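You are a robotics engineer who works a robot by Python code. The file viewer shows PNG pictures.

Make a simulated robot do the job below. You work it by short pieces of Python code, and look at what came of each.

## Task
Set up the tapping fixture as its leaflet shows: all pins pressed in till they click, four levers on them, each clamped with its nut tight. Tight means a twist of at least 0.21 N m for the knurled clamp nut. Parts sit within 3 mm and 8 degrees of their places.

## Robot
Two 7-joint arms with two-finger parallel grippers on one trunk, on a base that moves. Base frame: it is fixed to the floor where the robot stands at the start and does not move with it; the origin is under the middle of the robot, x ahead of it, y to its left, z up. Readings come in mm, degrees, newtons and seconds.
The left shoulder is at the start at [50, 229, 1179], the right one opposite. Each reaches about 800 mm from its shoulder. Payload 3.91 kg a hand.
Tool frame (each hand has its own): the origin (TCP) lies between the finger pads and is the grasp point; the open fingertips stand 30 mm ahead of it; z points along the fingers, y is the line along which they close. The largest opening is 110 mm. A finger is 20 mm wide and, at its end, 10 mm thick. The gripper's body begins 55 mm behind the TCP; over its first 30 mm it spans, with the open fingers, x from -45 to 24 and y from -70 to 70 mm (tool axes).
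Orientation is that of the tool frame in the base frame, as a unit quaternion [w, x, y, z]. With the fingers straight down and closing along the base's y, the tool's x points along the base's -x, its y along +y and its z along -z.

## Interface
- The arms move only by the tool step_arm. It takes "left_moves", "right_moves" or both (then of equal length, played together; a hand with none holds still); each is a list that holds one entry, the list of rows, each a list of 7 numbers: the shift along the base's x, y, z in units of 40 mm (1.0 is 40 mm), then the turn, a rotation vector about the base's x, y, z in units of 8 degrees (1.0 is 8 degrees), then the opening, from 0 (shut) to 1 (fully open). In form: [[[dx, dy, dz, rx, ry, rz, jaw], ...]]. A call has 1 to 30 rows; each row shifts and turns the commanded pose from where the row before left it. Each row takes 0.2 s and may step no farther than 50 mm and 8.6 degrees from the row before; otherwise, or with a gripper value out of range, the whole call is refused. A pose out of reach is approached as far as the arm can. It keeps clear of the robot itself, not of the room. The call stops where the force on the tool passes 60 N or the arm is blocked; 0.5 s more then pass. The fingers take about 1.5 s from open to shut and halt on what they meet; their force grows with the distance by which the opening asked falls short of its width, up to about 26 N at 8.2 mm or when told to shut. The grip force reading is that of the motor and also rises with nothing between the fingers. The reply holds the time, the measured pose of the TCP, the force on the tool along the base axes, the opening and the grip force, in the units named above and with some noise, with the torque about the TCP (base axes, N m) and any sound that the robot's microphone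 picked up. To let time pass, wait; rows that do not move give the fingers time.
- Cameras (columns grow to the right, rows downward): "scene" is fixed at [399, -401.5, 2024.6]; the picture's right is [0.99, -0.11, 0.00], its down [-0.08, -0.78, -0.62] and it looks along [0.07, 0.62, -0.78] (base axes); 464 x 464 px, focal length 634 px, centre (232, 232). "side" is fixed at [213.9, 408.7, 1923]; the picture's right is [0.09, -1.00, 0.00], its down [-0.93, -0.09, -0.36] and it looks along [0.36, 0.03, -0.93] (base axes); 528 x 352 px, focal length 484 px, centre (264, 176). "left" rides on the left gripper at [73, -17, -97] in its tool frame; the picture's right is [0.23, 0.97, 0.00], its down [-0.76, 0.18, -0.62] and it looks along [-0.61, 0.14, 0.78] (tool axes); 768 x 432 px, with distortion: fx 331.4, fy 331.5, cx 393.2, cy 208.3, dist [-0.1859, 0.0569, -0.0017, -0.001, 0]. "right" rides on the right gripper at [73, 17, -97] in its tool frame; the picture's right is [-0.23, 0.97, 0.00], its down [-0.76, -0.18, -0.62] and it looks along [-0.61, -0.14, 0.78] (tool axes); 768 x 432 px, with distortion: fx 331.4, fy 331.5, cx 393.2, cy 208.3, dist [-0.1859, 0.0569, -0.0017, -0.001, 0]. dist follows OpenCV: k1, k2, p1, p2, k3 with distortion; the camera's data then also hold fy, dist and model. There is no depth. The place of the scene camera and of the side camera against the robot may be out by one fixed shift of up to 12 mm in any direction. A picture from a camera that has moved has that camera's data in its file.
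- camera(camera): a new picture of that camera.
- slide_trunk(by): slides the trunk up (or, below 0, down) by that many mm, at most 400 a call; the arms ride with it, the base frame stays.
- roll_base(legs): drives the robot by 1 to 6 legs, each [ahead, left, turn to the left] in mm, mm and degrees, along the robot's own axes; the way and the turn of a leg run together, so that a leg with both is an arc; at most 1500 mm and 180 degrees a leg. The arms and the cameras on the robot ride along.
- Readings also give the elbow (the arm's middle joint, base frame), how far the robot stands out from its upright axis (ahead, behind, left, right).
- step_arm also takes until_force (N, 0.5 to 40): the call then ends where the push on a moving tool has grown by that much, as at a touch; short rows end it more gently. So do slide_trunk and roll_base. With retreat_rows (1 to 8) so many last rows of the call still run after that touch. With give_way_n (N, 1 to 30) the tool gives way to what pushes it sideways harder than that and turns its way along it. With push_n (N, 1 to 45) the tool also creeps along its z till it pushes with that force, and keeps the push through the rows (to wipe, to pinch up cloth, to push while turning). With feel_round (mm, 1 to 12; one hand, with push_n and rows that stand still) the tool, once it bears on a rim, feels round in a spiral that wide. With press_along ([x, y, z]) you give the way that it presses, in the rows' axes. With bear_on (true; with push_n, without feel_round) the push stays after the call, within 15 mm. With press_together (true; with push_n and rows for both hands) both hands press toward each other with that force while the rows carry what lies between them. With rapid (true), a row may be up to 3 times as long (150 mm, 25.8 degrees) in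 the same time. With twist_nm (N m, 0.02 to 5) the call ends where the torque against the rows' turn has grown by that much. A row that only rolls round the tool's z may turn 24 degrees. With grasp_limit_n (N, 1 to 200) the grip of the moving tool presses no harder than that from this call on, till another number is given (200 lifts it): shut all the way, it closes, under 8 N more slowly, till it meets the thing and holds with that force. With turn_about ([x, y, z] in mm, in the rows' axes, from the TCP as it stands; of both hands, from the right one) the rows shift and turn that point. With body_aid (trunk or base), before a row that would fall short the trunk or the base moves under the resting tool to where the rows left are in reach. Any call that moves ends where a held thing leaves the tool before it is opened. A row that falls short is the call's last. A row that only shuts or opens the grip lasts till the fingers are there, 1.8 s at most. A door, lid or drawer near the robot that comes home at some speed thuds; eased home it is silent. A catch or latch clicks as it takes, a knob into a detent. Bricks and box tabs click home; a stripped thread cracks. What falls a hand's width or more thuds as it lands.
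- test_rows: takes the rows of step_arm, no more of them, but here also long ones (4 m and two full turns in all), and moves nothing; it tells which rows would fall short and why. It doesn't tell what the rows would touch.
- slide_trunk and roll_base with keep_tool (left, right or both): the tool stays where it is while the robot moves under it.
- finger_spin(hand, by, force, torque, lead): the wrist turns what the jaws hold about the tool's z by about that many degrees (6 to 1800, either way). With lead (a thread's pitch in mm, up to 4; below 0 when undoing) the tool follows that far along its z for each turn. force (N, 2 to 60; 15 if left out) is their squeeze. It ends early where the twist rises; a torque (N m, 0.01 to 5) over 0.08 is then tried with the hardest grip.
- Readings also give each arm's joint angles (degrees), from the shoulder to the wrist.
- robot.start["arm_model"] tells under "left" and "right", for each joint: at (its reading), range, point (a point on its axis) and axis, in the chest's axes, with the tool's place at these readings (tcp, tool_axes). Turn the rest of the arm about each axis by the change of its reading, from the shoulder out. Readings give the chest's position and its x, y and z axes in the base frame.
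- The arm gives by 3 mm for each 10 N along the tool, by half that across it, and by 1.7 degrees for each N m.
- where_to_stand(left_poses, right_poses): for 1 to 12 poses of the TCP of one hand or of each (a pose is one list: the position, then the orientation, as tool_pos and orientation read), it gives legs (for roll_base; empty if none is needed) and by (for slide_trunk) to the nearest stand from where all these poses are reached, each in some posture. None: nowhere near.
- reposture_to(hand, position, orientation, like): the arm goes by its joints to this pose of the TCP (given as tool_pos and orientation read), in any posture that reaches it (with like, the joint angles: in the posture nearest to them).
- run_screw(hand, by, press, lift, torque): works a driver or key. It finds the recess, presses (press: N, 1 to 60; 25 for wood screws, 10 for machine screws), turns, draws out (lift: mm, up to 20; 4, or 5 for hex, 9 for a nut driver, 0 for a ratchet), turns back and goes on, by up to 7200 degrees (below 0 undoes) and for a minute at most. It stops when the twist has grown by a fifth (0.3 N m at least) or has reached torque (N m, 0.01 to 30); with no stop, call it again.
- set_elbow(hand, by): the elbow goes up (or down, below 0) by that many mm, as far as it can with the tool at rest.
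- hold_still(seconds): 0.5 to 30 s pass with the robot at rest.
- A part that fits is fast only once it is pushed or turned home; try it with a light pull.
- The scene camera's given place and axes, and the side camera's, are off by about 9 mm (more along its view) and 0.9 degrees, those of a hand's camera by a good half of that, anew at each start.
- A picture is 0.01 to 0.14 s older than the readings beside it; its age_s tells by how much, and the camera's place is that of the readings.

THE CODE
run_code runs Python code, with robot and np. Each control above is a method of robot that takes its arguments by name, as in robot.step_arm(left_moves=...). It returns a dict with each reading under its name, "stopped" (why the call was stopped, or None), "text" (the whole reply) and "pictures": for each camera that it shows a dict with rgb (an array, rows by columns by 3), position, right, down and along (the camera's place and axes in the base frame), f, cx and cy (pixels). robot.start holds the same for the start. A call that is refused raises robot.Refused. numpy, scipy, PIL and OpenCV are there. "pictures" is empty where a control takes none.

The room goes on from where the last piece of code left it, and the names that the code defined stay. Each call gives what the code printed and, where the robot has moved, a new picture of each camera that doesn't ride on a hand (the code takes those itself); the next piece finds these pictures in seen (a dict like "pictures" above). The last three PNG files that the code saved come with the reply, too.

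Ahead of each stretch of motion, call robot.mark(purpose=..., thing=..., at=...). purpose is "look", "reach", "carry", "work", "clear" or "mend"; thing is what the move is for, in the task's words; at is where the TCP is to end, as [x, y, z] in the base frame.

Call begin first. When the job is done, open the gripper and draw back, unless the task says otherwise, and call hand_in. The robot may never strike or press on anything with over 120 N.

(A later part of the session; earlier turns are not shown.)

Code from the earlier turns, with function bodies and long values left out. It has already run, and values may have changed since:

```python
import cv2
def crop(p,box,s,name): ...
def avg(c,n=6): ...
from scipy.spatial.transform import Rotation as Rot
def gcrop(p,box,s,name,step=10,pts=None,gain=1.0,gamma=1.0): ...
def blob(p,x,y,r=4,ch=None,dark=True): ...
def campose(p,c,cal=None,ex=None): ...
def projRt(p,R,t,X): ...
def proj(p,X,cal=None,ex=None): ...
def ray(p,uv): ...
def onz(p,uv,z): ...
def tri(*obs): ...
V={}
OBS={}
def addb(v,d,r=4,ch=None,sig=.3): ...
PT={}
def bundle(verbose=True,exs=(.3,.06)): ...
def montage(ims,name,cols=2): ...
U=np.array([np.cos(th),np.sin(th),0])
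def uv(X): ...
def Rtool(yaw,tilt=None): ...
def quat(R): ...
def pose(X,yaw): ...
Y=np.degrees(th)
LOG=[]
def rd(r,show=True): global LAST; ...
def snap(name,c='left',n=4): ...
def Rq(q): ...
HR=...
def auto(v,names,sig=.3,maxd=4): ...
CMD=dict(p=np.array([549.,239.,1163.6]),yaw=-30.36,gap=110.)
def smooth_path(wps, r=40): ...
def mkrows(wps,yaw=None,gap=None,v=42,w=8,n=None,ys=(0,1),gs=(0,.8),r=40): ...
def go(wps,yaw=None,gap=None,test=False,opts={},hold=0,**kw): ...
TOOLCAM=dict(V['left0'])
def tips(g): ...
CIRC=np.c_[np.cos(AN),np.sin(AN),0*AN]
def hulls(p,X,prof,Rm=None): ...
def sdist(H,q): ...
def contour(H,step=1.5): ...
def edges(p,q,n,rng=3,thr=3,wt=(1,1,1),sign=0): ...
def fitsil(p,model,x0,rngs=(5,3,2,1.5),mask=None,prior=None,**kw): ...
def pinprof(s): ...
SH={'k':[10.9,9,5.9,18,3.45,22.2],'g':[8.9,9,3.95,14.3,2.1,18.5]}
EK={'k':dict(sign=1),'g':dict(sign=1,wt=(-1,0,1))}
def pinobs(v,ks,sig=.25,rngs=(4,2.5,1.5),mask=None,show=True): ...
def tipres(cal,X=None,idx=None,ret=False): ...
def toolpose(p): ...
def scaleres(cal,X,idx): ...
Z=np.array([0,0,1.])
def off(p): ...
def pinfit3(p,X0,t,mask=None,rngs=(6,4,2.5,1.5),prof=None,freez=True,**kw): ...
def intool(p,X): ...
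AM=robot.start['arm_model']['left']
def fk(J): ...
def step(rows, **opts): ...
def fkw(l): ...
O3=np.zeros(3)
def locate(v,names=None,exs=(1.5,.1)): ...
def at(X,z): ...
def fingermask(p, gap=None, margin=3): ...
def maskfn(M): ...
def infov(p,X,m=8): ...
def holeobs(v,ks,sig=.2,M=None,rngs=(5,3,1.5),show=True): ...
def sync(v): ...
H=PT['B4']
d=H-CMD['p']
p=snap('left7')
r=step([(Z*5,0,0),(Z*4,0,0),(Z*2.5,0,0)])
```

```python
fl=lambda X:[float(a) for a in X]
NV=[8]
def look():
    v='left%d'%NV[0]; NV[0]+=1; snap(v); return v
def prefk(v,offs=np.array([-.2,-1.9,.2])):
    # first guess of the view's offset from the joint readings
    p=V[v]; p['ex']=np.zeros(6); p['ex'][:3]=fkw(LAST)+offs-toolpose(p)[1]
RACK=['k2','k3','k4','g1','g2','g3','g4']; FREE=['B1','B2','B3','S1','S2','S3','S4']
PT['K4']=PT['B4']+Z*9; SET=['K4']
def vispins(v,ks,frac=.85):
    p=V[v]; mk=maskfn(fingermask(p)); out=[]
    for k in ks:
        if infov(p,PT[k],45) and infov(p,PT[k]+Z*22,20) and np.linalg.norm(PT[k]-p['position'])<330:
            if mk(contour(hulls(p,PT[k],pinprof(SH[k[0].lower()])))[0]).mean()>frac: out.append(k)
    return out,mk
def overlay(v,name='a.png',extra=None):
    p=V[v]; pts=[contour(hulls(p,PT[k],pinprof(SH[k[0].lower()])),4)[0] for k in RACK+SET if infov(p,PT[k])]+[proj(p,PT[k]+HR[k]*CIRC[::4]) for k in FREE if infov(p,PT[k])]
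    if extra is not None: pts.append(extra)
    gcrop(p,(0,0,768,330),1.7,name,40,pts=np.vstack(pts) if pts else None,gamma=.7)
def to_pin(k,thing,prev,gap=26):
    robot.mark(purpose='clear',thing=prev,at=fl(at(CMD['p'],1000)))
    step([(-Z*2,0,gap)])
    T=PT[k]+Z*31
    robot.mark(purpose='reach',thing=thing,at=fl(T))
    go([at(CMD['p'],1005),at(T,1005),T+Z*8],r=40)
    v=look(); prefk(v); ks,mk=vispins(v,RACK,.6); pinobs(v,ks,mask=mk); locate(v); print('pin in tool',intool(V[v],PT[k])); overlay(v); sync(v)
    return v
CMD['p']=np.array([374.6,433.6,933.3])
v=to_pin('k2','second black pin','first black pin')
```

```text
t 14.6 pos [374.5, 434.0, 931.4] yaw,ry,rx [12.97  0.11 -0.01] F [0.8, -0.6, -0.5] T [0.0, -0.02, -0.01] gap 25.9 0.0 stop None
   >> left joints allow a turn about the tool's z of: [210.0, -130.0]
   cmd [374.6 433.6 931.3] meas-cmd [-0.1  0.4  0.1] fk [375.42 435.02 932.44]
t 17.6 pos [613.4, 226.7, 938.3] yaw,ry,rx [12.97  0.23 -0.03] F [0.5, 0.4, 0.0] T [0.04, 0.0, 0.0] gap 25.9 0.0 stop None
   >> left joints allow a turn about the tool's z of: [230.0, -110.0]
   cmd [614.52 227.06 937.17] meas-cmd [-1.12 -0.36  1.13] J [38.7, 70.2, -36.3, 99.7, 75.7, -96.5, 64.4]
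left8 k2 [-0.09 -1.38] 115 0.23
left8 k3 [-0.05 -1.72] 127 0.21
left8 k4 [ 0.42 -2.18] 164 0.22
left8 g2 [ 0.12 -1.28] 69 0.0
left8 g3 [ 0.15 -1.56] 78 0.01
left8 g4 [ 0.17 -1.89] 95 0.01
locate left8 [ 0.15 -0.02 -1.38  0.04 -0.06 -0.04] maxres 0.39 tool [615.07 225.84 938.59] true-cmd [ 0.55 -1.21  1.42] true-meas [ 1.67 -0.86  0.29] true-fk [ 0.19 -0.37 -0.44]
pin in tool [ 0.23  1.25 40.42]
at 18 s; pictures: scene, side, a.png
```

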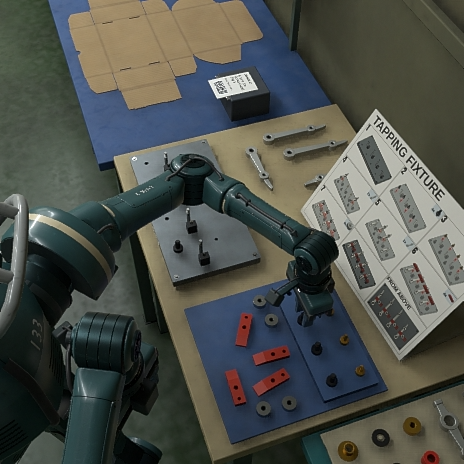

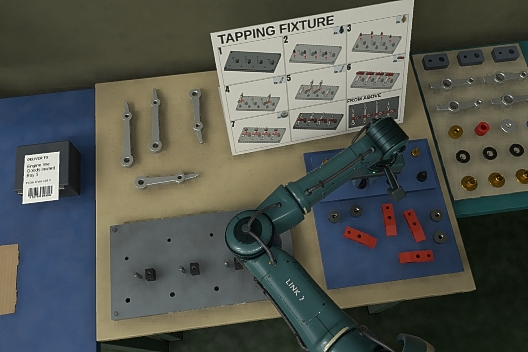

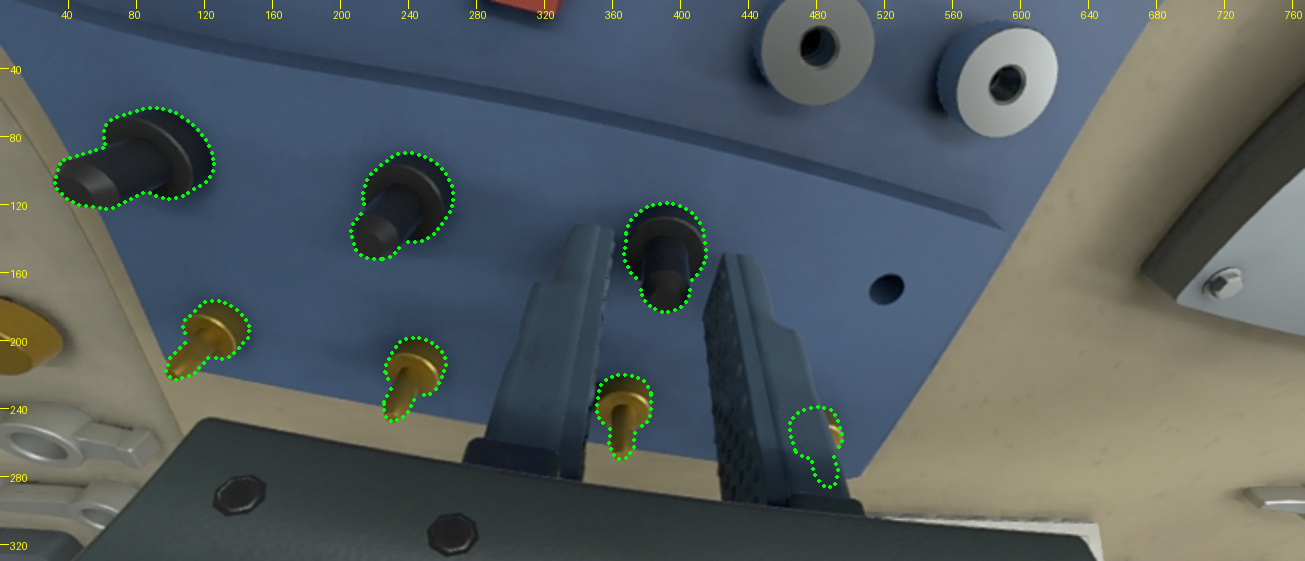

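```python
def grip_pin(k,g0):
    global INH
    d=PT[k]+Z*30.9-CMD['p']
    step([(d*[1,1,.6],0,g0+4),(d*[0,0,.4],0,g0),(O3,0,0)])
    RACK.remove(k)
    v=look(); prefk(v,np.array([0,-1,0.])); ks,mk=vispins(v,RACK,.6)
    if len(ks)>=2:
        pinobs(v,ks,mask=mk,show=False); locate(v); print('pin in tool',intool(V[v],PT[k]))
    return v
def heldpin(v,t):
    # place of the held pin in the tool frame, from its outline between the fingers
    p=dict(TOOLCAM,rgb=V[v]['rgb'],gap=V[v]['gap']); mk=maskfn(fingermask(p,margin=1))
    Rm=np.diag([1,-1,-1.])
    model=lambda x:[hulls(p,np.array([x[0],x[1],31+x[2]]),pinprof(SH[t]),Rm)]
    x,E,r=fitsil(p,model,[0,0,0],rngs=(4,2,1.5),mask=mk,prior=lambda x:np.array([x[1]/1,x[2]/.5]),**EK[t])
    print('held pin',x,len(E),r); return x,contour(model(x)[0],3)[0]
def to_hole(h,thing,t):
    H=PT[h]
    robot.mark(purpose='carry',thing=thing,at=fl(H+Z*40))
    go([at(CMD['p'],1020),at(H,1020),H+Z*60],r=45)
    print('elbow',LAST['left_elbow'])
    v=look(); prefk(v,np.array([0,-1.3,0.])); holeobs(v,FREE+['Dm','De']); ks,mk=vispins(v,SET); 
    if ks: pinobs(v,ks,mask=mk,sig=.4)
    locate(v); print('hole in tool',intool(V[v],H)); x,c=heldpin(v,t); overlay(v,extra=c); sync(v)
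    return v
heldpin('left4','k');heldpin('left6','k')
grip_pin('k2',18)
v=to_hole('B3','second black pin','k')
```

```text
held pin [-0.27  0.1  -0.06] 41 0.016388763173779353
held pin [-0.31  0.09 -0.04] 28 0.016222350347163683
t 18.8 pos [613.4, 229.0, 928.7] yaw,ry,rx [12.97  0.23 -0.03] F [-0.7, -1.6, 1.2] T [0.02, 0.01, 0.01] gap 10.6 26.4 stop None
   >> left joints allow a turn about the tool's z of: [230.0, -110.0]
   cmd [614.52 227.06 929.07] meas-cmd [-1.12  1.94 -0.37] fk [613.04 227.85 929.43]
locate left9 [-0.21 -1.   -0.41  0.   -0.01  0.02] maxres 0.12 tool [613.7  227.7  929.26] true-cmd [-0.82  0.65  0.19] true-meas [ 0.3  -1.3   0.56] true-fk [ 0.66 -0.14 -0.17]
pin in tool [-0.75 -0.83 31.08]
t 22.5 pos [369.2, 510.9, 1011.3] yaw,ry,rx [12.97  0.23 -0.03] F [-0.6, 0.0, -0.6] T [-0.03, 0.02, -0.01] gap 10.6 26.4 stop None
   >> left hand out of reach, approached as far as the arm can: row 13 (row 13: joint 2 at its end (1 is at the shoulder); short by 27.0 mm and 0.0 degrees) | left joints allow a turn about the tool's z of: [190.0, -150.0]
   cmd [354.5  523.55 951.12] meas-cmd [ 14.7  -12.65  60.18] J [111.4, 146.5, -86.9, 124.2, 83.2, -112.5, 19.2]
elbow [91.2, 520.5, 1091.7]
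left10 B1 [-0.13  0.06 -0.12] 23 0.02 
left10 B2 [ 0.02 -0.34 -0.05] 28 0.02 
left10 B3 [ 0.16 -0.61  0.04] 33 0.02 
left10 S1 [ 0.09 -0.07 -0.22] 15 0.01 
left10 S4 [ 0.12 -0.51 -0.02] 20 0.02 
left10 K4 [ 0.37 -0.82] 83 0.23
locate left10 [-0.79 -1.55  0.68 -0.06 -0.07 -0.05] maxres 0.23 tool [ 368.46  510.53 1010.87] true-cmd [ 13.96 -13.02  59.75] true-meas [-0.74 -0.37 -0.43] true-fk [-0.18 -0.52 -0.36]
hole in tool [ 10.34  15.83 119.78]
held pin [-0.8   0.09 -0.03] 38 0.022601661059923117
at 23 s; pictures: scene, side, a.png
```

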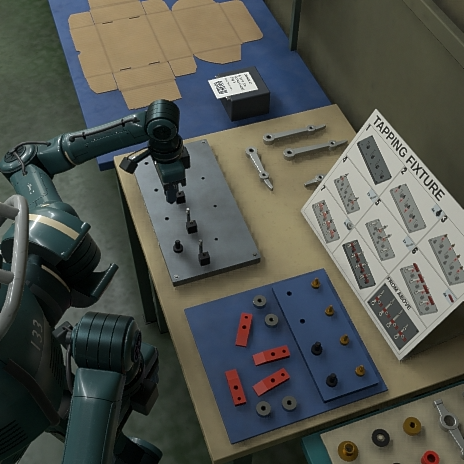

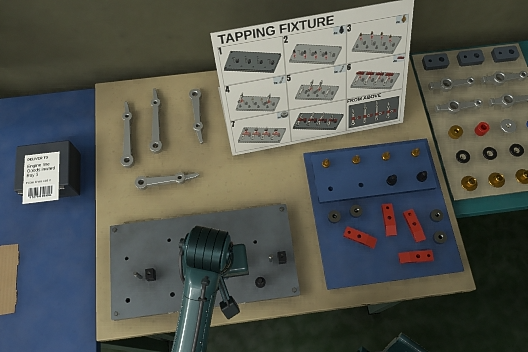

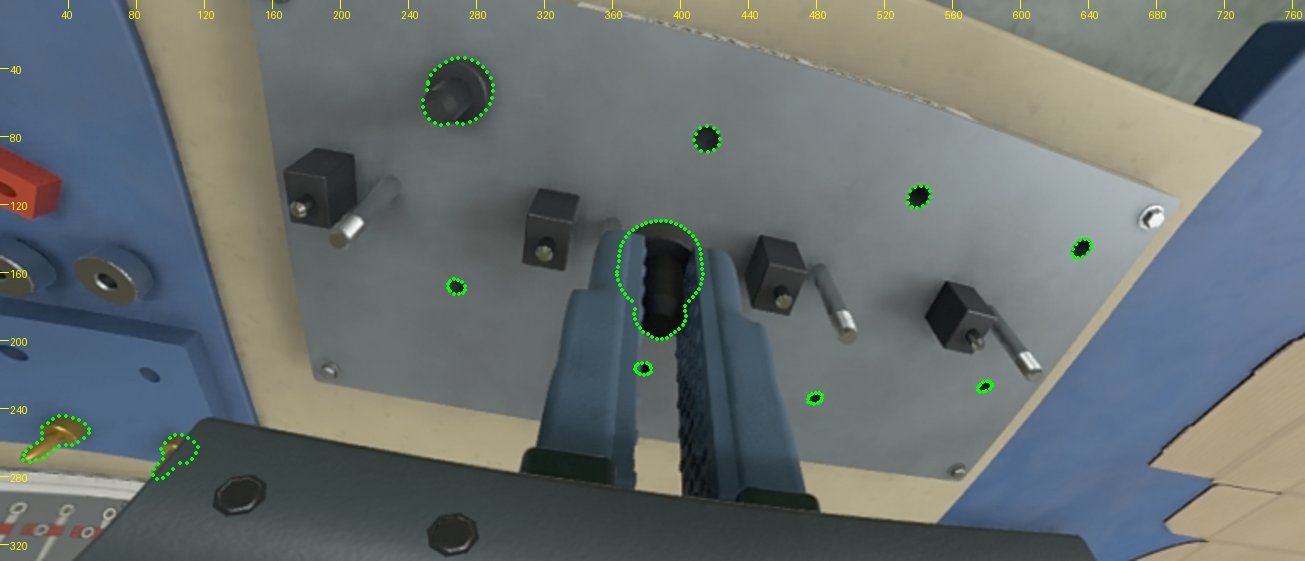

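```python
AX=np.array(AM['axis']);AX/=np.linalg.norm(AX,axis=1)[:,None];PJ=np.array(AM['point']);RNG=np.array(AM['range']);AT=np.array(AM['at'])
def rotm(a,t):
    K=np.array([[0,-a[2],a[1]],[a[2],0,-a[0]],[-a[1],a[0],0]]); return np.eye(3)+np.sin(t)*K+(1-np.cos(t))*K@K
def fkj(J):
    R=np.eye(3);t=np.zeros(3);ax=[];pt=[]
    for j in range(7):
        ax.append(R@AX[j]);pt.append(R@PJ[j]+t)
        Rj=rotm(AX[j],np.radians(J[j]-AT[j])); t=t+R@(PJ[j]-Rj@PJ[j]);R=R@Rj
    X=R@np.array(AM['tcp'])+t; ax=np.array(ax);pt=np.array(pt)
    return X,R,np.vstack([np.cross(ax,X-pt).T/1000,ax.T]),pt
def simik(J,chest,head,path,k=0,ref=None):
    J=np.array(J,float); A=rotm(Z,np.radians(head)); out=[]
    for X,yaw in path:
        Xc=A.T@(X-chest);Rc=rotm(Z,np.radians(yaw-head))
        for it in range(3):
            x,R,Jc,pt=fkj(J); e=np.r_[(Xc-x)/1000,Rot.from_matrix(Rc@R.T).as_rotvec()]
            Ji=Jc.T@np.linalg.inv(Jc@Jc.T+1e-6*np.eye(6)); d=Ji@e
            if k and it==0: d+=k*(np.eye(7)-Ji@Jc)@np.radians(ref-J)
            J=J+np.degrees(d)
        out.append(np.r_[J,(A@pt[3]+chest)[2]])
    return np.array(out)
def dense(wps,y0,y1,ds=10):
    pts=smooth_path(wps,42); s=np.r_[0,np.cumsum(np.linalg.norm(np.diff(pts,axis=0),axis=1))]
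    f=np.linspace(0,1,int(max(s[-1]/ds,abs(y1-y0)/3))+2)[1:]
    return [(np.array([np.interp(a*s[-1],s,pts[:,i]) for i in range(3)]),y0+(y1-y0)*a) for a in f]
ch=np.array([36.2,71.6,1178.9]);hd=-30.33
A_=np.array
segs=[([-2.5,116.2,16.9,107.2,119.2,-94.4,22.8],[A_([549,239,1163.]),A_([602.5,294,975])],-30.3,[-16.1,104.3,2.1,102.9,100.8,-73.1,56.8]),
([-24.5,103.1,3.6,103.2,97.7,-66.7,58.1],[at(PT['k1'],929),at(PT['k1'],1020),at(PT['B4'],1020),at(PT['B4'],970)],Y,[53.1,142.9,-85,136.2,98.6,-56.8,35.3]),
([51.9,138.3,-91.8,135.3,91.4,-50.7,39.3],[at(PT['B4'],931),at(PT['B4'],1005),at(PT['k2'],1005),at(PT['k2'],937)],Y,[38.7,70.2,-36.3,99.7,75.7,-96.5,64.4]),
([38.7,70.2,-36.3,99.7,75.7,-96.5,64.4],[at(PT['k2'],937),at(PT['k2'],1020),A_([369,511,1011.])],Y,[111.4,146.5,-86.9,124.2,83.2,-112.5,19.2])]
for J0,w,y0,J1 in segs:
    print('real',A_(J1))
    for k,ref in [(0,None),(.01,RNG.mean(1)),(.03,RNG.mean(1)),(.01,AT)]:
        print('   ',k,simik(J0,ch,hd,dense(w,y0,Y),k,ref)[-1])
go([at(PT['B3'],1000),PT['B3']+Z*60],test=True)
```

```text
real [-16.1 104.3   2.1 102.9 100.8 -73.1  56.8]
    0 [ -16.85  105.34    2.26  103.1   101.45  -72.31   57.07 1252.3 ]
    0.01 [ -16.91  104.94    2.65  103.1   101.11  -72.71   57.16 1250.39]
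    0.03 [ -17.08  104.15    3.47  103.1   100.45  -73.51   57.31 1246.58]
    0.01 [ -16.85  105.33    2.27  103.1   101.45  -72.31   57.07 1252.27]
real [ 53.1 142.9 -85.  136.2  98.6 -56.8  35.3]
    0 [  44.42  144.    -83.03  136.79  101.65  -49.58   34.   1351.33]
    0.01 [  46.83  143.77  -83.59  136.79  100.61  -51.57   34.51 1343.5 ]
    0.03 [  48.7   143.61  -84.04  136.79   99.85  -53.1    34.86 1337.3 ]
    0.01 [  40.98  144.36  -82.25  136.79  103.24  -46.76   33.17 1362.1 ]
real [ 38.7  70.2 -36.3  99.7  75.7 -96.5  64.4]
    0 [  38.68   70.14  -36.35   99.94   75.46  -96.49   64.47 1098.01]
    0.01 [  35.47   68.46  -31.59   99.94   73.69  -98.5    63.91 1088.13]
    0.03 [  33.1    66.87  -27.81   99.94   72.08 -100.29   63.35 1079.37]
    0.01 [  30.23   64.37  -22.78   99.94   69.58 -102.99   62.39 1066.28]
real [ 111.4  146.5  -86.9  124.2   83.2 -112.5   19.2]
    0 [  56.27  150.47  -84.46  124.53  108.7   -64.39   14.4  1324.77]
    0.01 [  55.58  150.53  -84.46  124.53  109.1   -63.81   14.18 1327.42]
    0.03 [  55.54  150.53  -84.46  124.53  109.13  -63.78   14.16 1327.58]
    0.01 [  49.84  151.01  -84.48  124.53  112.66  -58.97   12.07 1348.95]
2 left hand would fall short: row 1, 2 (row 1: joint 2, 6 at its end (1 is at the shoulder); short by 31.0 mm and 0.0 degrees; another posture of the arm reaches the last pose; with body_aid the robot looks for a place from which the rows are in reach)
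at 23 s; pictures: scene, side
```

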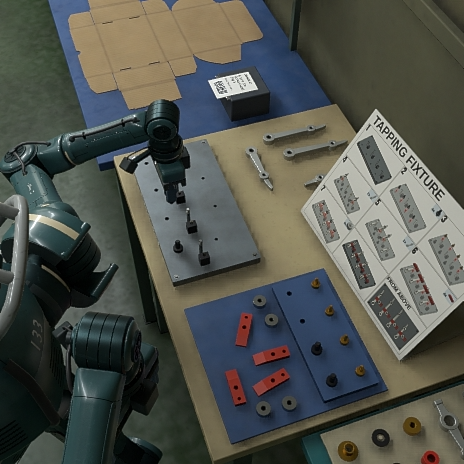

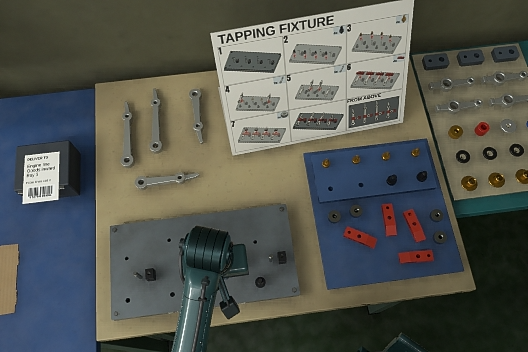

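```python
Jn=A_(LAST['left_joint angles'])
for zz in (990,975,960):
    Jt=simik([50,143,-85,124,105,-58,15],ch,hd,[(at(PT['B3'],zz),Y)]*3)[-1]; print(zz,Jt)
    A=rotm(Z,np.radians(hd))
    for f in np.linspace(0,1,6):
        x,R,_,_=fkj(Jn+(Jt[:7]-Jn)*f); print('    ',A@x+ch,'tilt %.1f'%np.degrees(np.arccos(min(1,R[2,2]))))
J=simik([50,143,-85,124,105,-58,15],ch,hd,[(at(PT['B3'],931),Y)]*3)[-1][:7]
ch2=ch+Z*100; cur=at(PT['B3'],1031)
for k in ['k3','B2','k4','B1','g1','S4','g2','S3','g3','S2','g4','S1']:
    o=simik(J,ch2,hd,dense([cur,at(cur,max(1012,cur[2]+1)),at(PT[k],1012),at(PT[k],930)],Y,Y)); J=o[-1,:7];cur=at(PT[k],930)
    print(k,o[-1].round(0),'margin',np.minimum(o[:,:7]-RNG[:,0],RNG[:,1]-o[:,:7]).min(0).round(0))
```

```text
990 [  53.21  151.04  -90.25  124.    108.68  -57.57   10.58 1335.39]
     [ 368.88  512.26 1011.08] tilt 0.2
     [ 367.61  510.53 1003.51] tilt 1.0
     [364.59 509.66 997.17] tilt 1.8
     [360.83 510.85 992.59] tilt 2.2
     [357.24 515.19 990.1 ] tilt 1.7
     [354.5  523.55 990.  ] tilt 0.0
975 [  53.3   149.39  -92.71  123.93  106.69  -55.2    11.68 1331.42]
     [ 368.88  512.26 1011.08] tilt 0.2
     [ 369.96  509.93 1001.46] tilt 0.8
     [368.22 508.58 992.24] tilt 1.6
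     [364.5  509.61 984.29] tilt 2.0
     [359.69 514.26 978.31] tilt 1.6
     [354.5  523.55 975.  ] tilt 0.0
960 [  53.38  147.62  -95.17  123.72  104.71  -52.81   12.84 1327.18]
     [ 368.88  512.26 1011.08] tilt 0.2
     [372.41 509.4  999.42] tilt 0.6
     [372.01 507.6  987.31] tilt 1.3
     [368.33 508.47 975.97] tilt 1.8
     [362.24 513.42 966.5 ] tilt 1.5
     [354.5  523.55 960.  ] tilt 0.0
k3 [  51.   59.  -65.   87.   71.  -81.   69. 1175.] margin [113.   4.  48.  16.  64.  26. 101.]
B2 [  64.  132. -123.   99.  106.  -37.   -3. 1355.] margin [106.   6.  24.  21.  55.  26. 101.]
k4 [  55.   46.  -63.   77.   67.  -85.   70. 1155.] margin [107.   6.  26.  19.  55.  21.  98.]
B1 [  75.  133. -127.   78.  116.  -47.  -25. 1317.] margin [95.  8. 20. 22. 47. 21. 98.]
g1 [  45.   74.  -62.   80.   81.  -73.   48. 1211.] margin [ 96.   9.  22.  38.  47.  34. 123.]
S4 [  40.  112.  -91.  112.   89.  -39.   43. 1354.] margin [106.  26.  56.  27.  67.  34. 122.]
g2 [  48.   63.  -59.   76.   75.  -79.   53. 1183.] margin [106.  26.  57.  26.  67.  28. 116.]
S3 [  45.  114. -100.   96.  109.  -39.   14. 1350.] margin [107.  25.  47.  39.  54.  28. 117.]
g3 [  52.   52.  -58.   70.   69.  -83.   56. 1163.] margin [106.  25.  48.  38.  55.  23. 113.]
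S2 [  55.  114. -113.   79.  124.  -42.  -10. 1335.] margin [104.  24.  34.  41.  40.  23. 114.]
g4 [  57.   40.  -57.   59.   64.  -85.   56. 1153.] margin [103.  24.  36.  40.  41.  20. 111.]
S1 [  72.  116. -129.   62.  132.  -49.  -30. 1305.] margin [ 98.  22.  18.  39.  32.  20. 111.]
at 23 s; pictures: none, as the robot has not moved
```

```python
H=PT['B3']
robot.mark(purpose='mend',thing='second black pin',at=fl(at(H,1000)))
r=rd(robot.slide_trunk(by=100))
ch=A_(r['chest position']); print(ch)
Jt=simik([50,143,-85,124,105,-58,15],ch,hd,[(at(H,1000),Y)]*4)[-1]; print(Jt)
r=rd(robot.reposture_to(hand='left',position=fl(at(H,1000)),orientation=quat(Rtool(Y)),like=fl(Jt[:7])))
print(r['left_joint angles'],r['left_elbow'])
CMD['p']=at(H,1000);CMD['yaw']=Y
v=look(); prefk(v,np.array([0,-1.3,0.])); holeobs(v,FREE); locate(v); sync(v); heldpin(v,'k')
go([H+Z*60],test=True)
```

```text
t 24.3 pos [368.5, 510.9, 1111.2] yaw,ry,rx [12.97  0.11 -0.01] F [0.2, -0.2, -1.2] T [0.01, 0.01, 0.01] gap 10.6 25.7 stop None
[  35.9   71.6 1278.7]
[  53.81  139.5  -104.86  121.3    96.99  -43.38   18.14 1406.3 ]
t 26.9 pos [353.3, 522.7, 1000.5] yaw,ry,rx [12.74 -0.15 -0.33] F [0.0, -0.5, -0.2] T [0.02, 0.03, 0.01] gap 10.6 25.9 stop None
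[51.7, 139.1, -104.7, 121.0, 98.7, -41.4, 16.9] [153.5, 519.9, 1413.2]
left11 B1 [-0.57 -1.19 -0.13] 24 0.01 
left11 B2 [-0.48 -1.22 -0.06] 29 0.01 
left11 B3 [-0.49 -1.18 -0.02] 33 0.0 
left11 S1 [-0.61 -1.24 -0.21] 15 0.02 
left11 S4 [-0.89 -0.8  -0.01] 20 0.02 
locate left11 [-0.58 -0.45 -0.62 -0.08 -0.03 -0.04] maxres 0.11 tool [354.26 522.92 999.97] true-cmd [-0.24 -0.63 -0.03] true-meas [ 0.96  0.22 -0.53] true-fk [ 0.32 -0.1   0.43]
held pin [-0.8   0.09 -0.07] 38 0.014072807698532586
2 every row is in reach
at 27 s; pictures: scene, side
```

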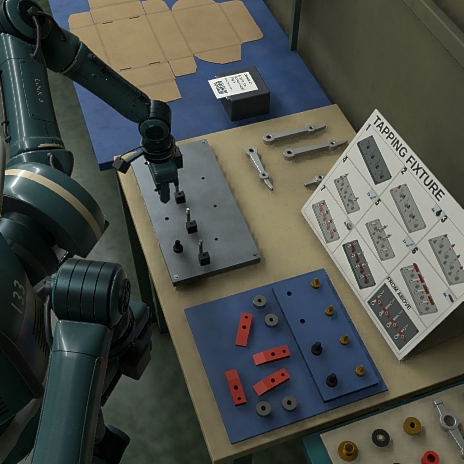

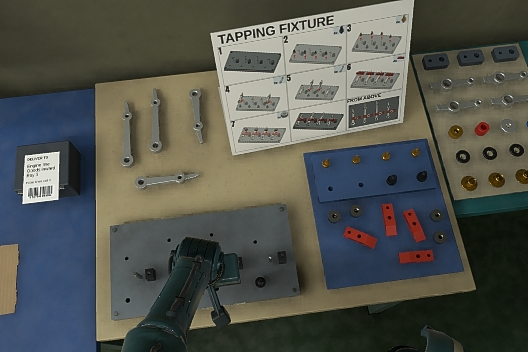

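```python
def go(wps,yaw=None,gap=None,test=False,opts={},hold=0,pre=[],**kw):
    rows,end=mkrows(wps,yaw,gap,**kw)
    rows+=[[0.]*6+[rows[-1][6]]]*hold
    tx=robot.test_rows(left_moves=[rows])['text']
    if test: print(len(rows),tx); return
    assert 'every row is in reach' in tx, tx
    r=rd(robot.step_arm(left_moves=[rows],**opts))
    CMD.update(end)
    if r['stopped']: CMD['p']=np.array(r['left_tool_pos'],float)
    LOG[-1]['cmd']=dict(CMD)
    print('   cmd',CMD['p'],'meas-cmd',np.array(r['left_tool_pos'])-CMD['p'],'J',r['left_joint angles'])
    if not opts: assert not r['stopped'] and np.linalg.norm(np.array(r['left_tool_pos'])-CMD['p'])<7
    return r
def seehole(h,t):
    v=look(); prefk(v,np.array([0,-.7,0.])); holeobs(v,FREE+['Dm','De'],show=False); ks,mk=vispins(v,SET)
    if ks: pinobs(v,ks,mask=mk,sig=.4,show=False)
    print([k for vv,k in OBS if vv==v])
    locate(v); print('hole in tool',intool(V[v],PT[h])); x,c=heldpin(v,t); overlay(v,extra=c); sync(v)
    return v,x
def to_hole(h,thing,t):
    H=PT[h]
    robot.mark(purpose='carry',thing=thing,at=fl(H+Z*40))
    go([at(CMD['p'],1014),at(H,1014),H+Z*60],r=42)
    return seehole(h,t)
def insert_pin(h,thing,v,x,name):
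    H=PT[h]; Rt,t=toolpose(V[v])
    tip=t+Rt@np.array([x[0]+.15,x[1]-.1,50]); d=H-tip; d[2]=-2
    assert np.linalg.norm(d)<4.5
    robot.mark(purpose='work',thing=thing,at=fl(H+Z*40))
    dz=t[2]-2-(H[2]+45)
    r=step([(d,0,0)]+[(-Z*dz/3,0,0)]*3,until_force=8)
    assert not r['stopped']
    r=step([(-Z*3,0,0)]*5,until_force=35)
    assert 'snap' in r['text'] or 'click' in r['text']
    assert not r['stopped']
    r=step([(Z*6,0,0),(Z*4,0,0),(Z*2,0,0)])
    assert r['left_contact_force'][2]<-4
    FREE.remove(h); PT[name]=H+Z*9; SET.append(name)
robot.mark(purpose='carry',thing='second black pin',at=fl(H+Z*40))
go([H+Z*60-U*.65],v=20)
v,x=seehole('B3','k')
insert_pin('B3','second black pin',v,x,'K3')
```

```text
t 28.1 pos [354.6, 525.0, 950.1] yaw,ry,rx [12.74 -0.15 -0.33] F [-1.2, -0.5, -0.6] T [-0.03, 0.04, 0.02] gap 10.6 26.3 stop None
   >> left joints allow a turn about the tool's z of: [190.0, -150.0]
   cmd [353.87 523.4  951.12] meas-cmd [ 0.73  1.6  -1.02] J [54.2, 131.4, -113.4, 117.0, 92.0, -34.6, 22.0]
['B1', 'B2', 'S1', 'S4', 'K4']
locate left12 [-0.48 -0.5  -1.46 -0.06 -0.01 -0.06] maxres 0.21 tool [353.04 524.06 949.66] true-cmd [-0.83  0.66 -1.46] true-meas [-1.56 -0.94 -0.44] true-fk [-0.8  -0.72 -1.05]
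hole in tool [-1.15 -0.51 58.55]
held pin [-0.81  0.09 -0.07] 25 0.08948052920938514
t 29.4 pos [353.2, 523.8, 938.1] yaw,ry,rx [12.63  0.09 -0.24] F [-3.2, -0.6, 3.1] T [0.0, 0.14, 0.01] gap 10.6 26.0 stop None
   >> left joints allow a turn about the tool's z of: [190.0, -200.0]
   cmd [353.66 523.64 936.12] meas-cmd [-0.46  0.16  1.98] fk [355.01 523.88 938.17]
t 30.6 pos [354.4, 524.0, 930.5] yaw,ry,rx [12.74  0.13  0.1 ] F [-2.5, 1.5, 22.6] T [-0.03, 0.07, -0.04] gap 10.6 26.1 stop None
   >> left joints allow a turn about the tool's z of: [190.0, -140.0] | heard: snap
   cmd [353.66 523.64 921.12] meas-cmd [0.74 0.36 9.38] fk [353.27 523.03 930.37]
t 31.5 pos [353.6, 524.3, 932.1] yaw,ry,rx [12.52  0.33 -0.15] F [-1.4, 1.7, -7.9] T [0.06, 0.1, 0.01] gap 10.6 26.2 stop None
   >> left joints allow a turn about the tool's z of: [190.0, -200.0]
   cmd [353.66 523.64 933.12] meas-cmd [-0.06  0.66 -1.02] fk [355.44 524.55 932.73]
at 32 s; pictures: scene, side, a.png
```

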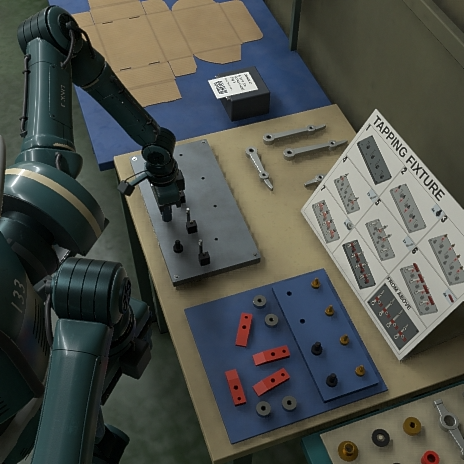

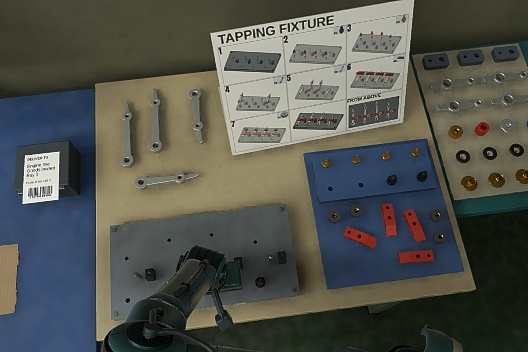

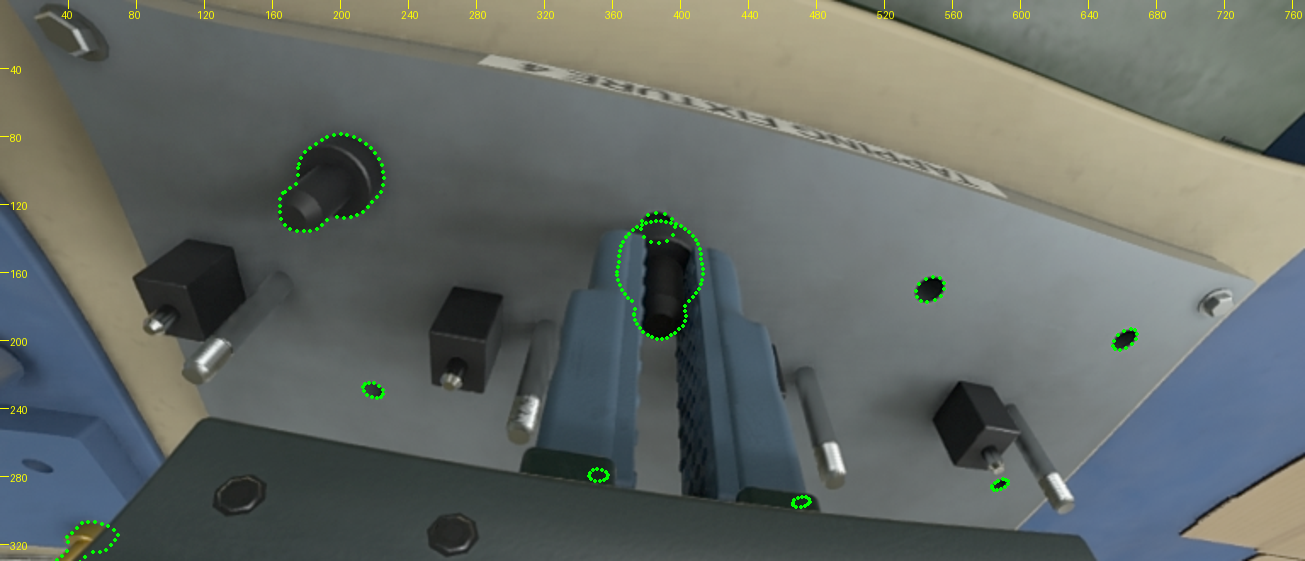

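```python
def seehole(h,t):
    v=look(); p=V[v]; prefk(v,np.array([0,-.7,0.])); holeobs(v,[k for k in FREE if k!=h]+['Dm','De'],show=False); ks,mk=vispins(v,SET)
    if ks: pinobs(v,ks,mask=mk,sig=.4,show=False)
    print([k for vv,k in OBS if vv==v])
    locate(v); x,c=heldpin(v,t)
    M=fingermask(p); m2=np.zeros_like(M); cv2.fillConvexPoly(m2,cv2.convexHull(np.round(c).astype(np.int32)),1); M[cv2.dilate(m2,np.ones((5,5),np.uint8))>0]=0
    try:
        model=lambda y:[hulls(p,PT[h]+[y[0],y[1],0],[[(HR[h],0)]])]
        y,E,r=fitsil(p,model,[0,0],rngs=(2,1.5),mask=maskfn(M),sign=1,thr=6); print('own rim',y,len(E),r)
        if len(E)>=9 and np.hypot(*y)<1.2:
            OBS[(v,h)]=(proj(p,PT[h]+[y[0],y[1],0])[0],.25); locate(v)
    except Exception as e: print('no rim')
    print('hole in tool',intool(V[v],PT[h])); overlay(v,extra=c); sync(v)
    return v,x
v=to_pin('k3','third black pin','second black pin')
assert np.linalg.norm(intool(V[v],PT['k3'])-[0,0,39])<4.5
grip_pin('k3',18)
v,x=to_hole('B2','third black pin','k')
```

```text
t 32.2 pos [354.0, 523.8, 932.7] yaw,ry,rx [12.63 -0.23  0.03] F [0.3, 0.2, 0.1] T [-0.03, 0.0, -0.02] gap 25.6 0.0 stop None
   >> left joints allow a turn about the tool's z of: [190.0, -200.0]
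   cmd [353.66 523.64 931.12] meas-cmd [0.34 0.16 1.58] fk [354.62 524.26 933.82]
t 35.8 pos [632.1, 157.9, 938.9] yaw,ry,rx [12.63 -0.1   0.13] F [1.0, 0.4, -0.3] T [0.0, -0.02, 0.02] gap 25.6 0.0 stop None
   >> left joints allow a turn about the tool's z of: [240.0, -100.0]
   cmd [630.01 158.67 937.17] meas-cmd [ 2.09 -0.77  1.73] J [53.6, 59.3, -66.6, 87.1, 72.5, -80.5, 68.5]
left13 k3 [-0.3   0.17] 117 0.25
left13 k4 [-0.13 -0.27] 128 0.24
left13 g1 [0.32 1.45] 78 0.24
left13 g3 [-0.05  0.24] 73 0.01
left13 g4 [-0.24 -0.17] 79 0.02
locate left13 [-0.29  0.28 -0.17 -0.08 -0.06  0.04] maxres 0.29 tool [631.95 157.18 937.22] true-cmd [ 1.94 -1.49  0.05] true-meas [-0.15 -0.72 -1.68] true-fk [ 0.39 -1.83 -0.57]
pin in tool [ 1.78  1.87 39.04]
t 37.0 pos [629.2, 160.2, 930.4] yaw,ry,rx [12.63 -0.23  0.03] F [0.4, 0.5, -0.5] T [-0.02, 0.05, 0.03] gap 10.8 25.7 stop None
   >> left joints allow a turn about the tool's z of: [240.0, -100.0]
   cmd [630.01 158.67 929.07] meas-cmd [-0.81  1.53  1.33] fk [628.7  160.51 931.05]
locate left14 [-0.32 -0.52 -0.45 -0.06 -0.07 -0.09] maxres 0.37 tool [628.93 159.52 930.36] true-cmd [-1.08  0.85  1.29] true-meas [-0.27 -0.68 -0.04] true-fk [ 0.24 -0.98 -0.69]
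pin in tool [-0.76 -0.99 32.19]
t 41.1 pos [333.4, 614.9, 950.9] yaw,ry,rx [12.63 -0.22  0.14] F [-0.7, 0.6, -0.5] T [-0.02, 0.01, 0.03] gap 10.8 26.0 stop None
   >> left joints allow a turn about the tool's z of: [170.0, -210.0]
   cmd [334.29 613.32 951.11] meas-cmd [-0.89  1.58 -0.21] J [64.4, 135.9, -118.8, 100.8, 105.1, -41.8, -3.9]
['B1', 'S3', 'S4', 'K3']
locate left15 [-0.96  0.51 -0.77 -0.04 -0.13 -0.07] maxres 0.69 tool [333.66 614.09 951.2 ] true-cmd [-0.63  0.77  0.08] true-meas [ 0.26 -0.81  0.3 ] true-fk [ 0.09 -1.37 -0.81]
held pin [-0.02 -0.1   0.13] 28 0.15389277297363602
own rim [-0.15  0.06] 14 0.01431681392659101
locate left15 [-0.85  0.41 -0.7  -0.03 -0.11 -0.06] maxres 0.78 tool [333.72 614.02 951.24] true-cmd [-0.57  0.7   0.13] true-meas [ 0.32 -0.88  0.34] true-fk [ 0.15 -1.44 -0.76]
hole in tool [-0.11 -0.78 60.13]
at 41 s; pictures: scene, side, a.png
```

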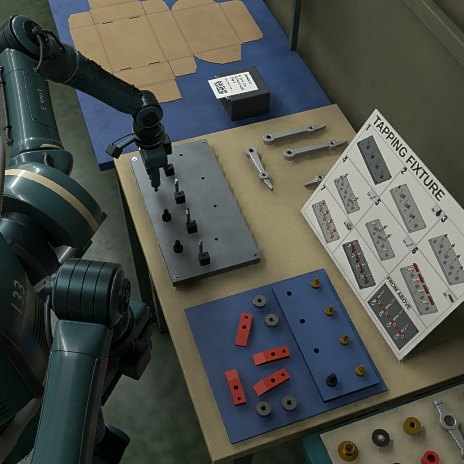

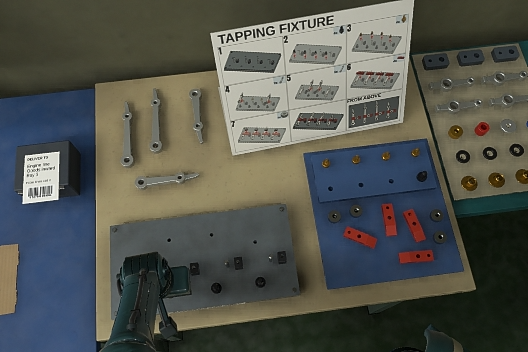

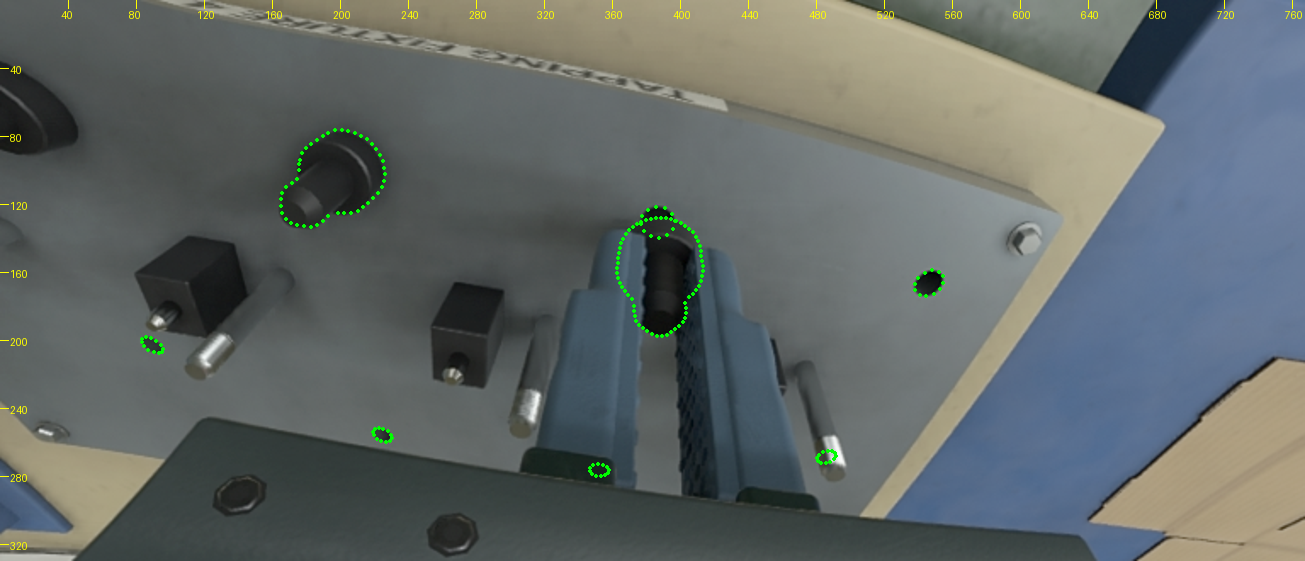

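```python
HZ=[31.]
def heldpin(v,t):
    p=dict(TOOLCAM,rgb=V[v]['rgb'],gap=V[v]['gap']); mk=maskfn(fingermask(p,margin=1))
    Rm=np.diag([1,-1,-1.])
    model=lambda x:[hulls(p,np.array([x[0],x[1],HZ[0]+x[2]]),pinprof(SH[t]),Rm)]
    x,E,r=fitsil(p,model,[0,0,0],rngs=(4,2,1.5),mask=mk,prior=lambda x:np.array([x[1]/.5,x[2]/.1]),**EK[t])
    print('held pin',x,len(E),r); return x,contour(model(x)[0],3)[0]
DR=[np.zeros(3)]
def setdrift(a,b,m=1.0):
    d=(b-a)*[1,1,0]; DR[0]=-m*d/np.linalg.norm(d)
def grip_pin(k,g0):
    d=PT[k]+Z*30.7-CMD['p']-DR[0]
    step([(d*[1,1,.6],0,g0+4),(d*[0,0,.4],0,g0),(O3,0,0)])
    RACK.remove(k)
    v=look(); prefk(v,np.array([0.3,-1,-.6])); ks,mk=vispins(v,RACK,.6)
    if len(ks)>=2:
        pinobs(v,ks,mask=mk,show=False); locate(v)
    q=intool(V[v],PT[k]); print('pin in tool',q); HZ[0]=q[2]; sync(v); heldpin(v,k[0])
    return v
def to_hole(h,thing,t):
    H=PT[h]; setdrift(CMD['p'],H)
    robot.mark(purpose='carry',thing=thing,at=fl(H+Z*40))
    go([at(CMD['p'],1014),at(H,1014),H+Z*60],r=42)
    return seehole(h,t)
def to_pin(k,thing,prev,gap=26):
    robot.mark(purpose='clear',thing=prev,at=fl(at(CMD['p'],1000)))
    step([(-Z*2,0,gap)])
    T=PT[k]+Z*31; setdrift(CMD['p'],T)
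    robot.mark(purpose='reach',thing=thing,at=fl(T))
    go([at(CMD['p'],1000),at(T,1000),T+Z*8],r=40)
    v=look(); prefk(v,np.array([0.3,-1.5,-.6])); ks,mk=vispins(v,RACK,.6); pinobs(v,ks,mask=mk,show=False); locate(v); print('pin in tool',intool(V[v],PT[k])); overlay(v); sync(v)
    assert np.linalg.norm(intool(V[v],PT[k])-[0,0,39])<4.5
    return v
def insert_pin(h,thing,v,x,name):
    H=PT[h]; Rt,t=toolpose(V[v])
    tip=t+Rt@np.array([x[0]+.15,x[1]*.5,50]); d=H-tip-DR[0]; d[2]=-2
    assert np.linalg.norm(d)<4.5
    robot.mark(purpose='work',thing=thing,at=fl(H+Z*40))
    dz=t[2]-2-(H[2]+14+HZ[0])
    r=step([(d,0,0)]+[(-Z*dz/3,0,0)]*3,until_force=8)
    assert not r['stopped']
    r=step([(-Z*3,0,0)]*5,until_force=35)
    assert 'snap' in r['text'] or 'click' in r['text']
    assert not r['stopped']
    r=step([(Z*6,0,0),(Z*4,0,0),(Z*2,0,0)])
    assert r['left_contact_force'][2]<-3
    FREE.remove(h); PT[name]=H+Z*9; SET.append(name)
HZ[0]=32.2; x,_=heldpin(v,'k'); setdrift(PT['k3'],PT['B2'])
insert_pin('B2','third black pin',v,x,'K2')
v=to_pin('k4','fourth black pin','third black pin')
grip_pin('k4',18)
v,x=to_hole('B1','fourth black pin','k')
```

```text
held pin [-0.57  0.08 -0.01] 29 0.18734370760925145
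t 42.3 pos [333.3, 614.1, 940.7] yaw,ry,rx [12.63 -0.22  0.14] F [-0.2, 0.4, 3.2] T [0.02, 0.02, 0.0] gap 10.8 25.8 stop None
   >> left joints allow a turn about the tool's z of: [170.0, -210.0]
   cmd [333.11 614.   937.31] meas-cmd [0.19 0.1  3.39] fk [333.04 614.25 940.48]
t 43.6 pos [334.2, 613.9, 933.1] yaw,ry,rx [12.63 -0.46  0.05] F [1.5, -1.4, 19.6] T [-0.1, 0.03, -0.02] gap 10.5 25.6 stop None
   >> left joints allow a turn about the tool's z of: [170.0, -210.0] | heard: snap
   cmd [333.11 614.   922.31] meas-cmd [ 1.09 -0.1  10.79] fk [333.84 613.45 931.13]
t 44.3 pos [334.4, 614.1, 933.1] yaw,ry,rx [12.52 -0.27 -0.32] F [1.5, -1.5, -7.7] T [-0.06, -0.08, -0.02] gap 10.5 25.9 stop None
   >> left joints allow a turn about the tool's z of: [170.0, -210.0]
   cmd [333.11 614.   934.31] meas-cmd [ 1.29  0.1  -1.21] fk [331.74 614.59 931.1 ]
t 45.1 pos [333.3, 614.5, 933.1] yaw,ry,rx [12.97 -0.03 -0.23] F [0.4, 0.7, -1.5] T [-0.01, 0.0, -0.01] gap 25.5 0.0 stop None
   >> left joints allow a turn about the tool's z of: [170.0, -210.0]
   cmd [333.11 614.   932.31] meas-cmd [0.19 0.5  0.79] fk [331.86 615.65 933.59]
t 49.4 pos [645.2, 91.6, 937.6] yaw,ry,rx [12.86  0.   -0.  ] F [-0.2, 0.4, 0.3] T [0.0, 0.0, 0.01] gap 25.5 0.0 stop None
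   >> left joints allow a turn about the tool's z of: [240.0, -100.0]
   cmd [645.12  90.46 937.16] meas-cmd [0.08 1.14 0.44] J [58.9, 48.0, -68.9, 78.1, 70.8, -83.2, 70.7]
locate left16 [-0.51 -0.49  0.11 -0.07 -0.04 -0.08] maxres 0.30 tool [646.13  90.86 938.49] true-cmd [1.01 0.4  1.33] true-meas [ 0.93 -0.74  0.89] true-fk [ 0.98 -1.89 -0.43]
pin in tool [ 1.07 -0.14 40.33]
t 50.6 pos [644.4, 90.6, 928.6] yaw,ry,rx [12.86  0.01  0.11] F [-0.1, 0.8, 0.2] T [0.02, 0.01, 0.02] gap 10.5 25.8 stop None
   >> left joints allow a turn about the tool's z of: [240.0, -100.0]
   cmd [645.63  89.6  928.86] meas-cmd [-1.23  1.   -0.26] fk [644.4   90.82 929.52]
locate left17 [ 0.32 -1.5  -0.46 -0.03 -0.    0.02] maxres 0.09 tool [645.62  89.44 928.79] true-cmd [-0.02 -0.15 -0.07] true-meas [ 1.22 -1.16  0.19] true-fk [ 1.22 -1.37 -0.73]
pin in tool [ 0.23  1.07 30.63]
held pin [-0.29  0.05 -0.  ] 40 0.015155470923104986
t 55.5 pos [313.8, 703.5, 951.5] yaw,ry,rx [12.74 -0.1   0.13] F [-0.4, 0.8, -0.9] T [-0.06, 0.02, 0.0] gap 10.5 25.9 stop None
   >> left joints allow a turn about the tool's z of: [150.0, -220.0]
   cmd [314.09 703.09 951.12] meas-cmd [-0.29  0.41  0.38] J [75.6, 135.6, -122.5, 79.6, 112.2, -51.4, -23.8]
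['S3', 'K2']
locate left18 [-1.38 -0.88  0.63 -0.02 -0.01  0.02] maxres 0.14 tool [313.35 701.74 950.63] true-cmd [-0.74 -1.35 -0.49] true-meas [-0.45 -1.76 -0.87] true-fk [-1.06 -0.27 -0.  ]
held pin [-0.24  0.06 -0.  ] 28 0.04630785435406892
own rim [ 0.09 -0.12] 10 0.030761533456924894
locate left18 [-1.49 -0.81  0.79 -0.02  0.    0.02] maxres 0.10 tool [313.22 701.81 950.78] true-cmd [-0.87 -1.27 -0.33] true-meas [-0.58 -1.69 -0.72] true-fk [-1.2  -0.2   0.15]
hole in tool [-1.09  0.88 59.67]
at 55 s; pictures: scene, side, a.png
```

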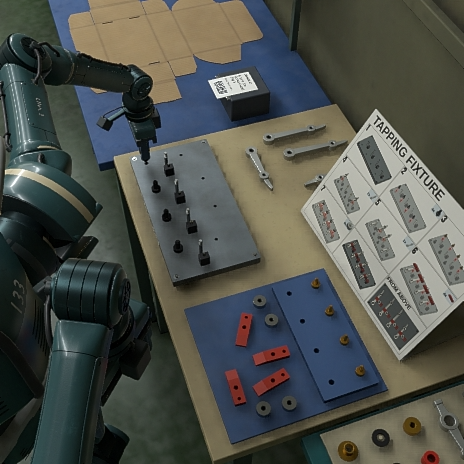

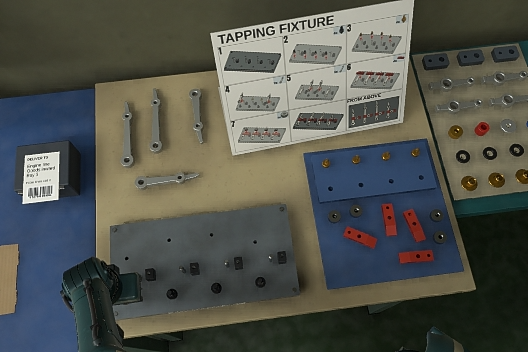

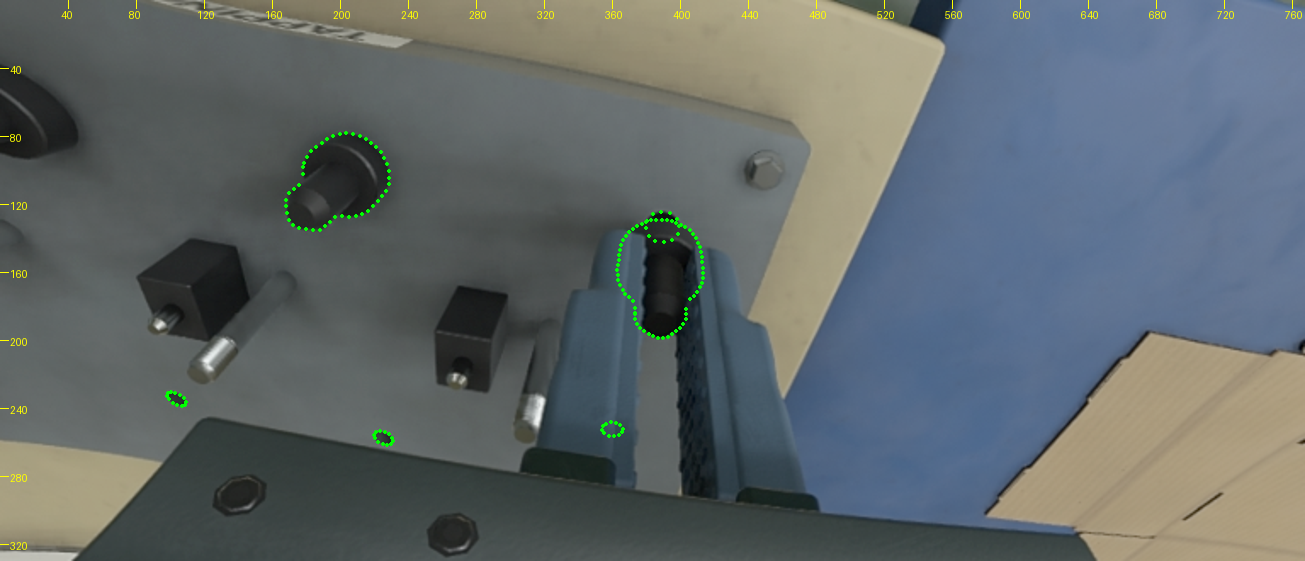

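```python
def setdrift(a,b,m=0.3):
    d=(b-a)*[1,1,0]; DR[0]=-m*d/np.linalg.norm(d)
DR[0]=np.zeros(3)
insert_pin('B1','fourth black pin',v,x,'K1')
v=to_pin('g1','first brass pin','fourth black pin',gap=23)
```

```text
t 56.7 pos [313.1, 705.7, 937.3] yaw,ry,rx [12.97  0.09 -0.24] F [-0.1, -2.2, 2.6] T [-0.07, 0.05, 0.04] gap 10.5 26.3 stop None
   >> left joints allow a turn about the tool's z of: [150.0, -220.0]
   cmd [314.01 702.89 935.75] meas-cmd [-0.91  2.81  1.55] fk [314.83 703.69 937.17]
t 58.0 pos [313.5, 703.6, 931.1] yaw,ry,rx [12.97 -0.23  0.03] F [-1.6, -6.1, 23.4] T [-0.18, -0.08, -0.04] gap 10.5 26.1 stop None
   >> left joints allow a turn about the tool's z of: [150.0, -220.0] | heard: snap
   cmd [314.01 702.89 920.75] meas-cmd [-0.51  0.71 10.35] fk [312.18 704.37 930.78]
t 58.9 pos [313.8, 703.8, 931.2] yaw,ry,rx [12.74  0.09 -0.24] F [-0.3, -3.6, -5.0] T [-0.09, 0.01, 0.02] gap 10.5 26.4 stop None
   >> left joints allow a turn about the tool's z of: [150.0, -220.0]
   cmd [314.01 702.89 932.75] meas-cmd [-0.21  0.91 -1.55] fk [313.19 704.83 930.13]
t 59.6 pos [314.9, 704.4, 932.0] yaw,ry,rx [12.86  0.01  0.11] F [0.6, 0.0, 0.5] T [0.03, 0.0, -0.01] gap 22.7 0.1 stop None
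   >> left joints allow a turn about the tool's z of: [150.0, -220.0]
   cmd [314.01 702.89 930.75] meas-cmd [0.89 1.51 1.25] fk [313.26 705.75 931.04]
t 63.5 pos [658.9, 311.7, 936.5] yaw,ry,rx [12.97  0.13  0.1 ] F [0.4, -0.3, 0.1] T [-0.01, -0.01, 0.0] gap 22.7 0.1 stop None
   >> left joints allow a turn about the tool's z of: [220.0, -120.0]
   cmd [657.76 308.83 937.18] meas-cmd [ 1.14  2.87 -0.68] J [54.9, 75.2, -74.0, 79.8, 84.5, -70.8, 47.5]
locate left19 [ 0.42 -1.11 -0.33 -0.01 -0.    0.06] maxres 0.14 tool [659.56 310.67 936.86] true-cmd [ 1.8   1.84 -0.33] true-meas [ 0.66 -1.03  0.36] true-fk [ 1.68 -1.72  0.61]
pin in tool [ 2.13 -1.51 38.67]
at 63 s; pictures: scene, side, a.png
```

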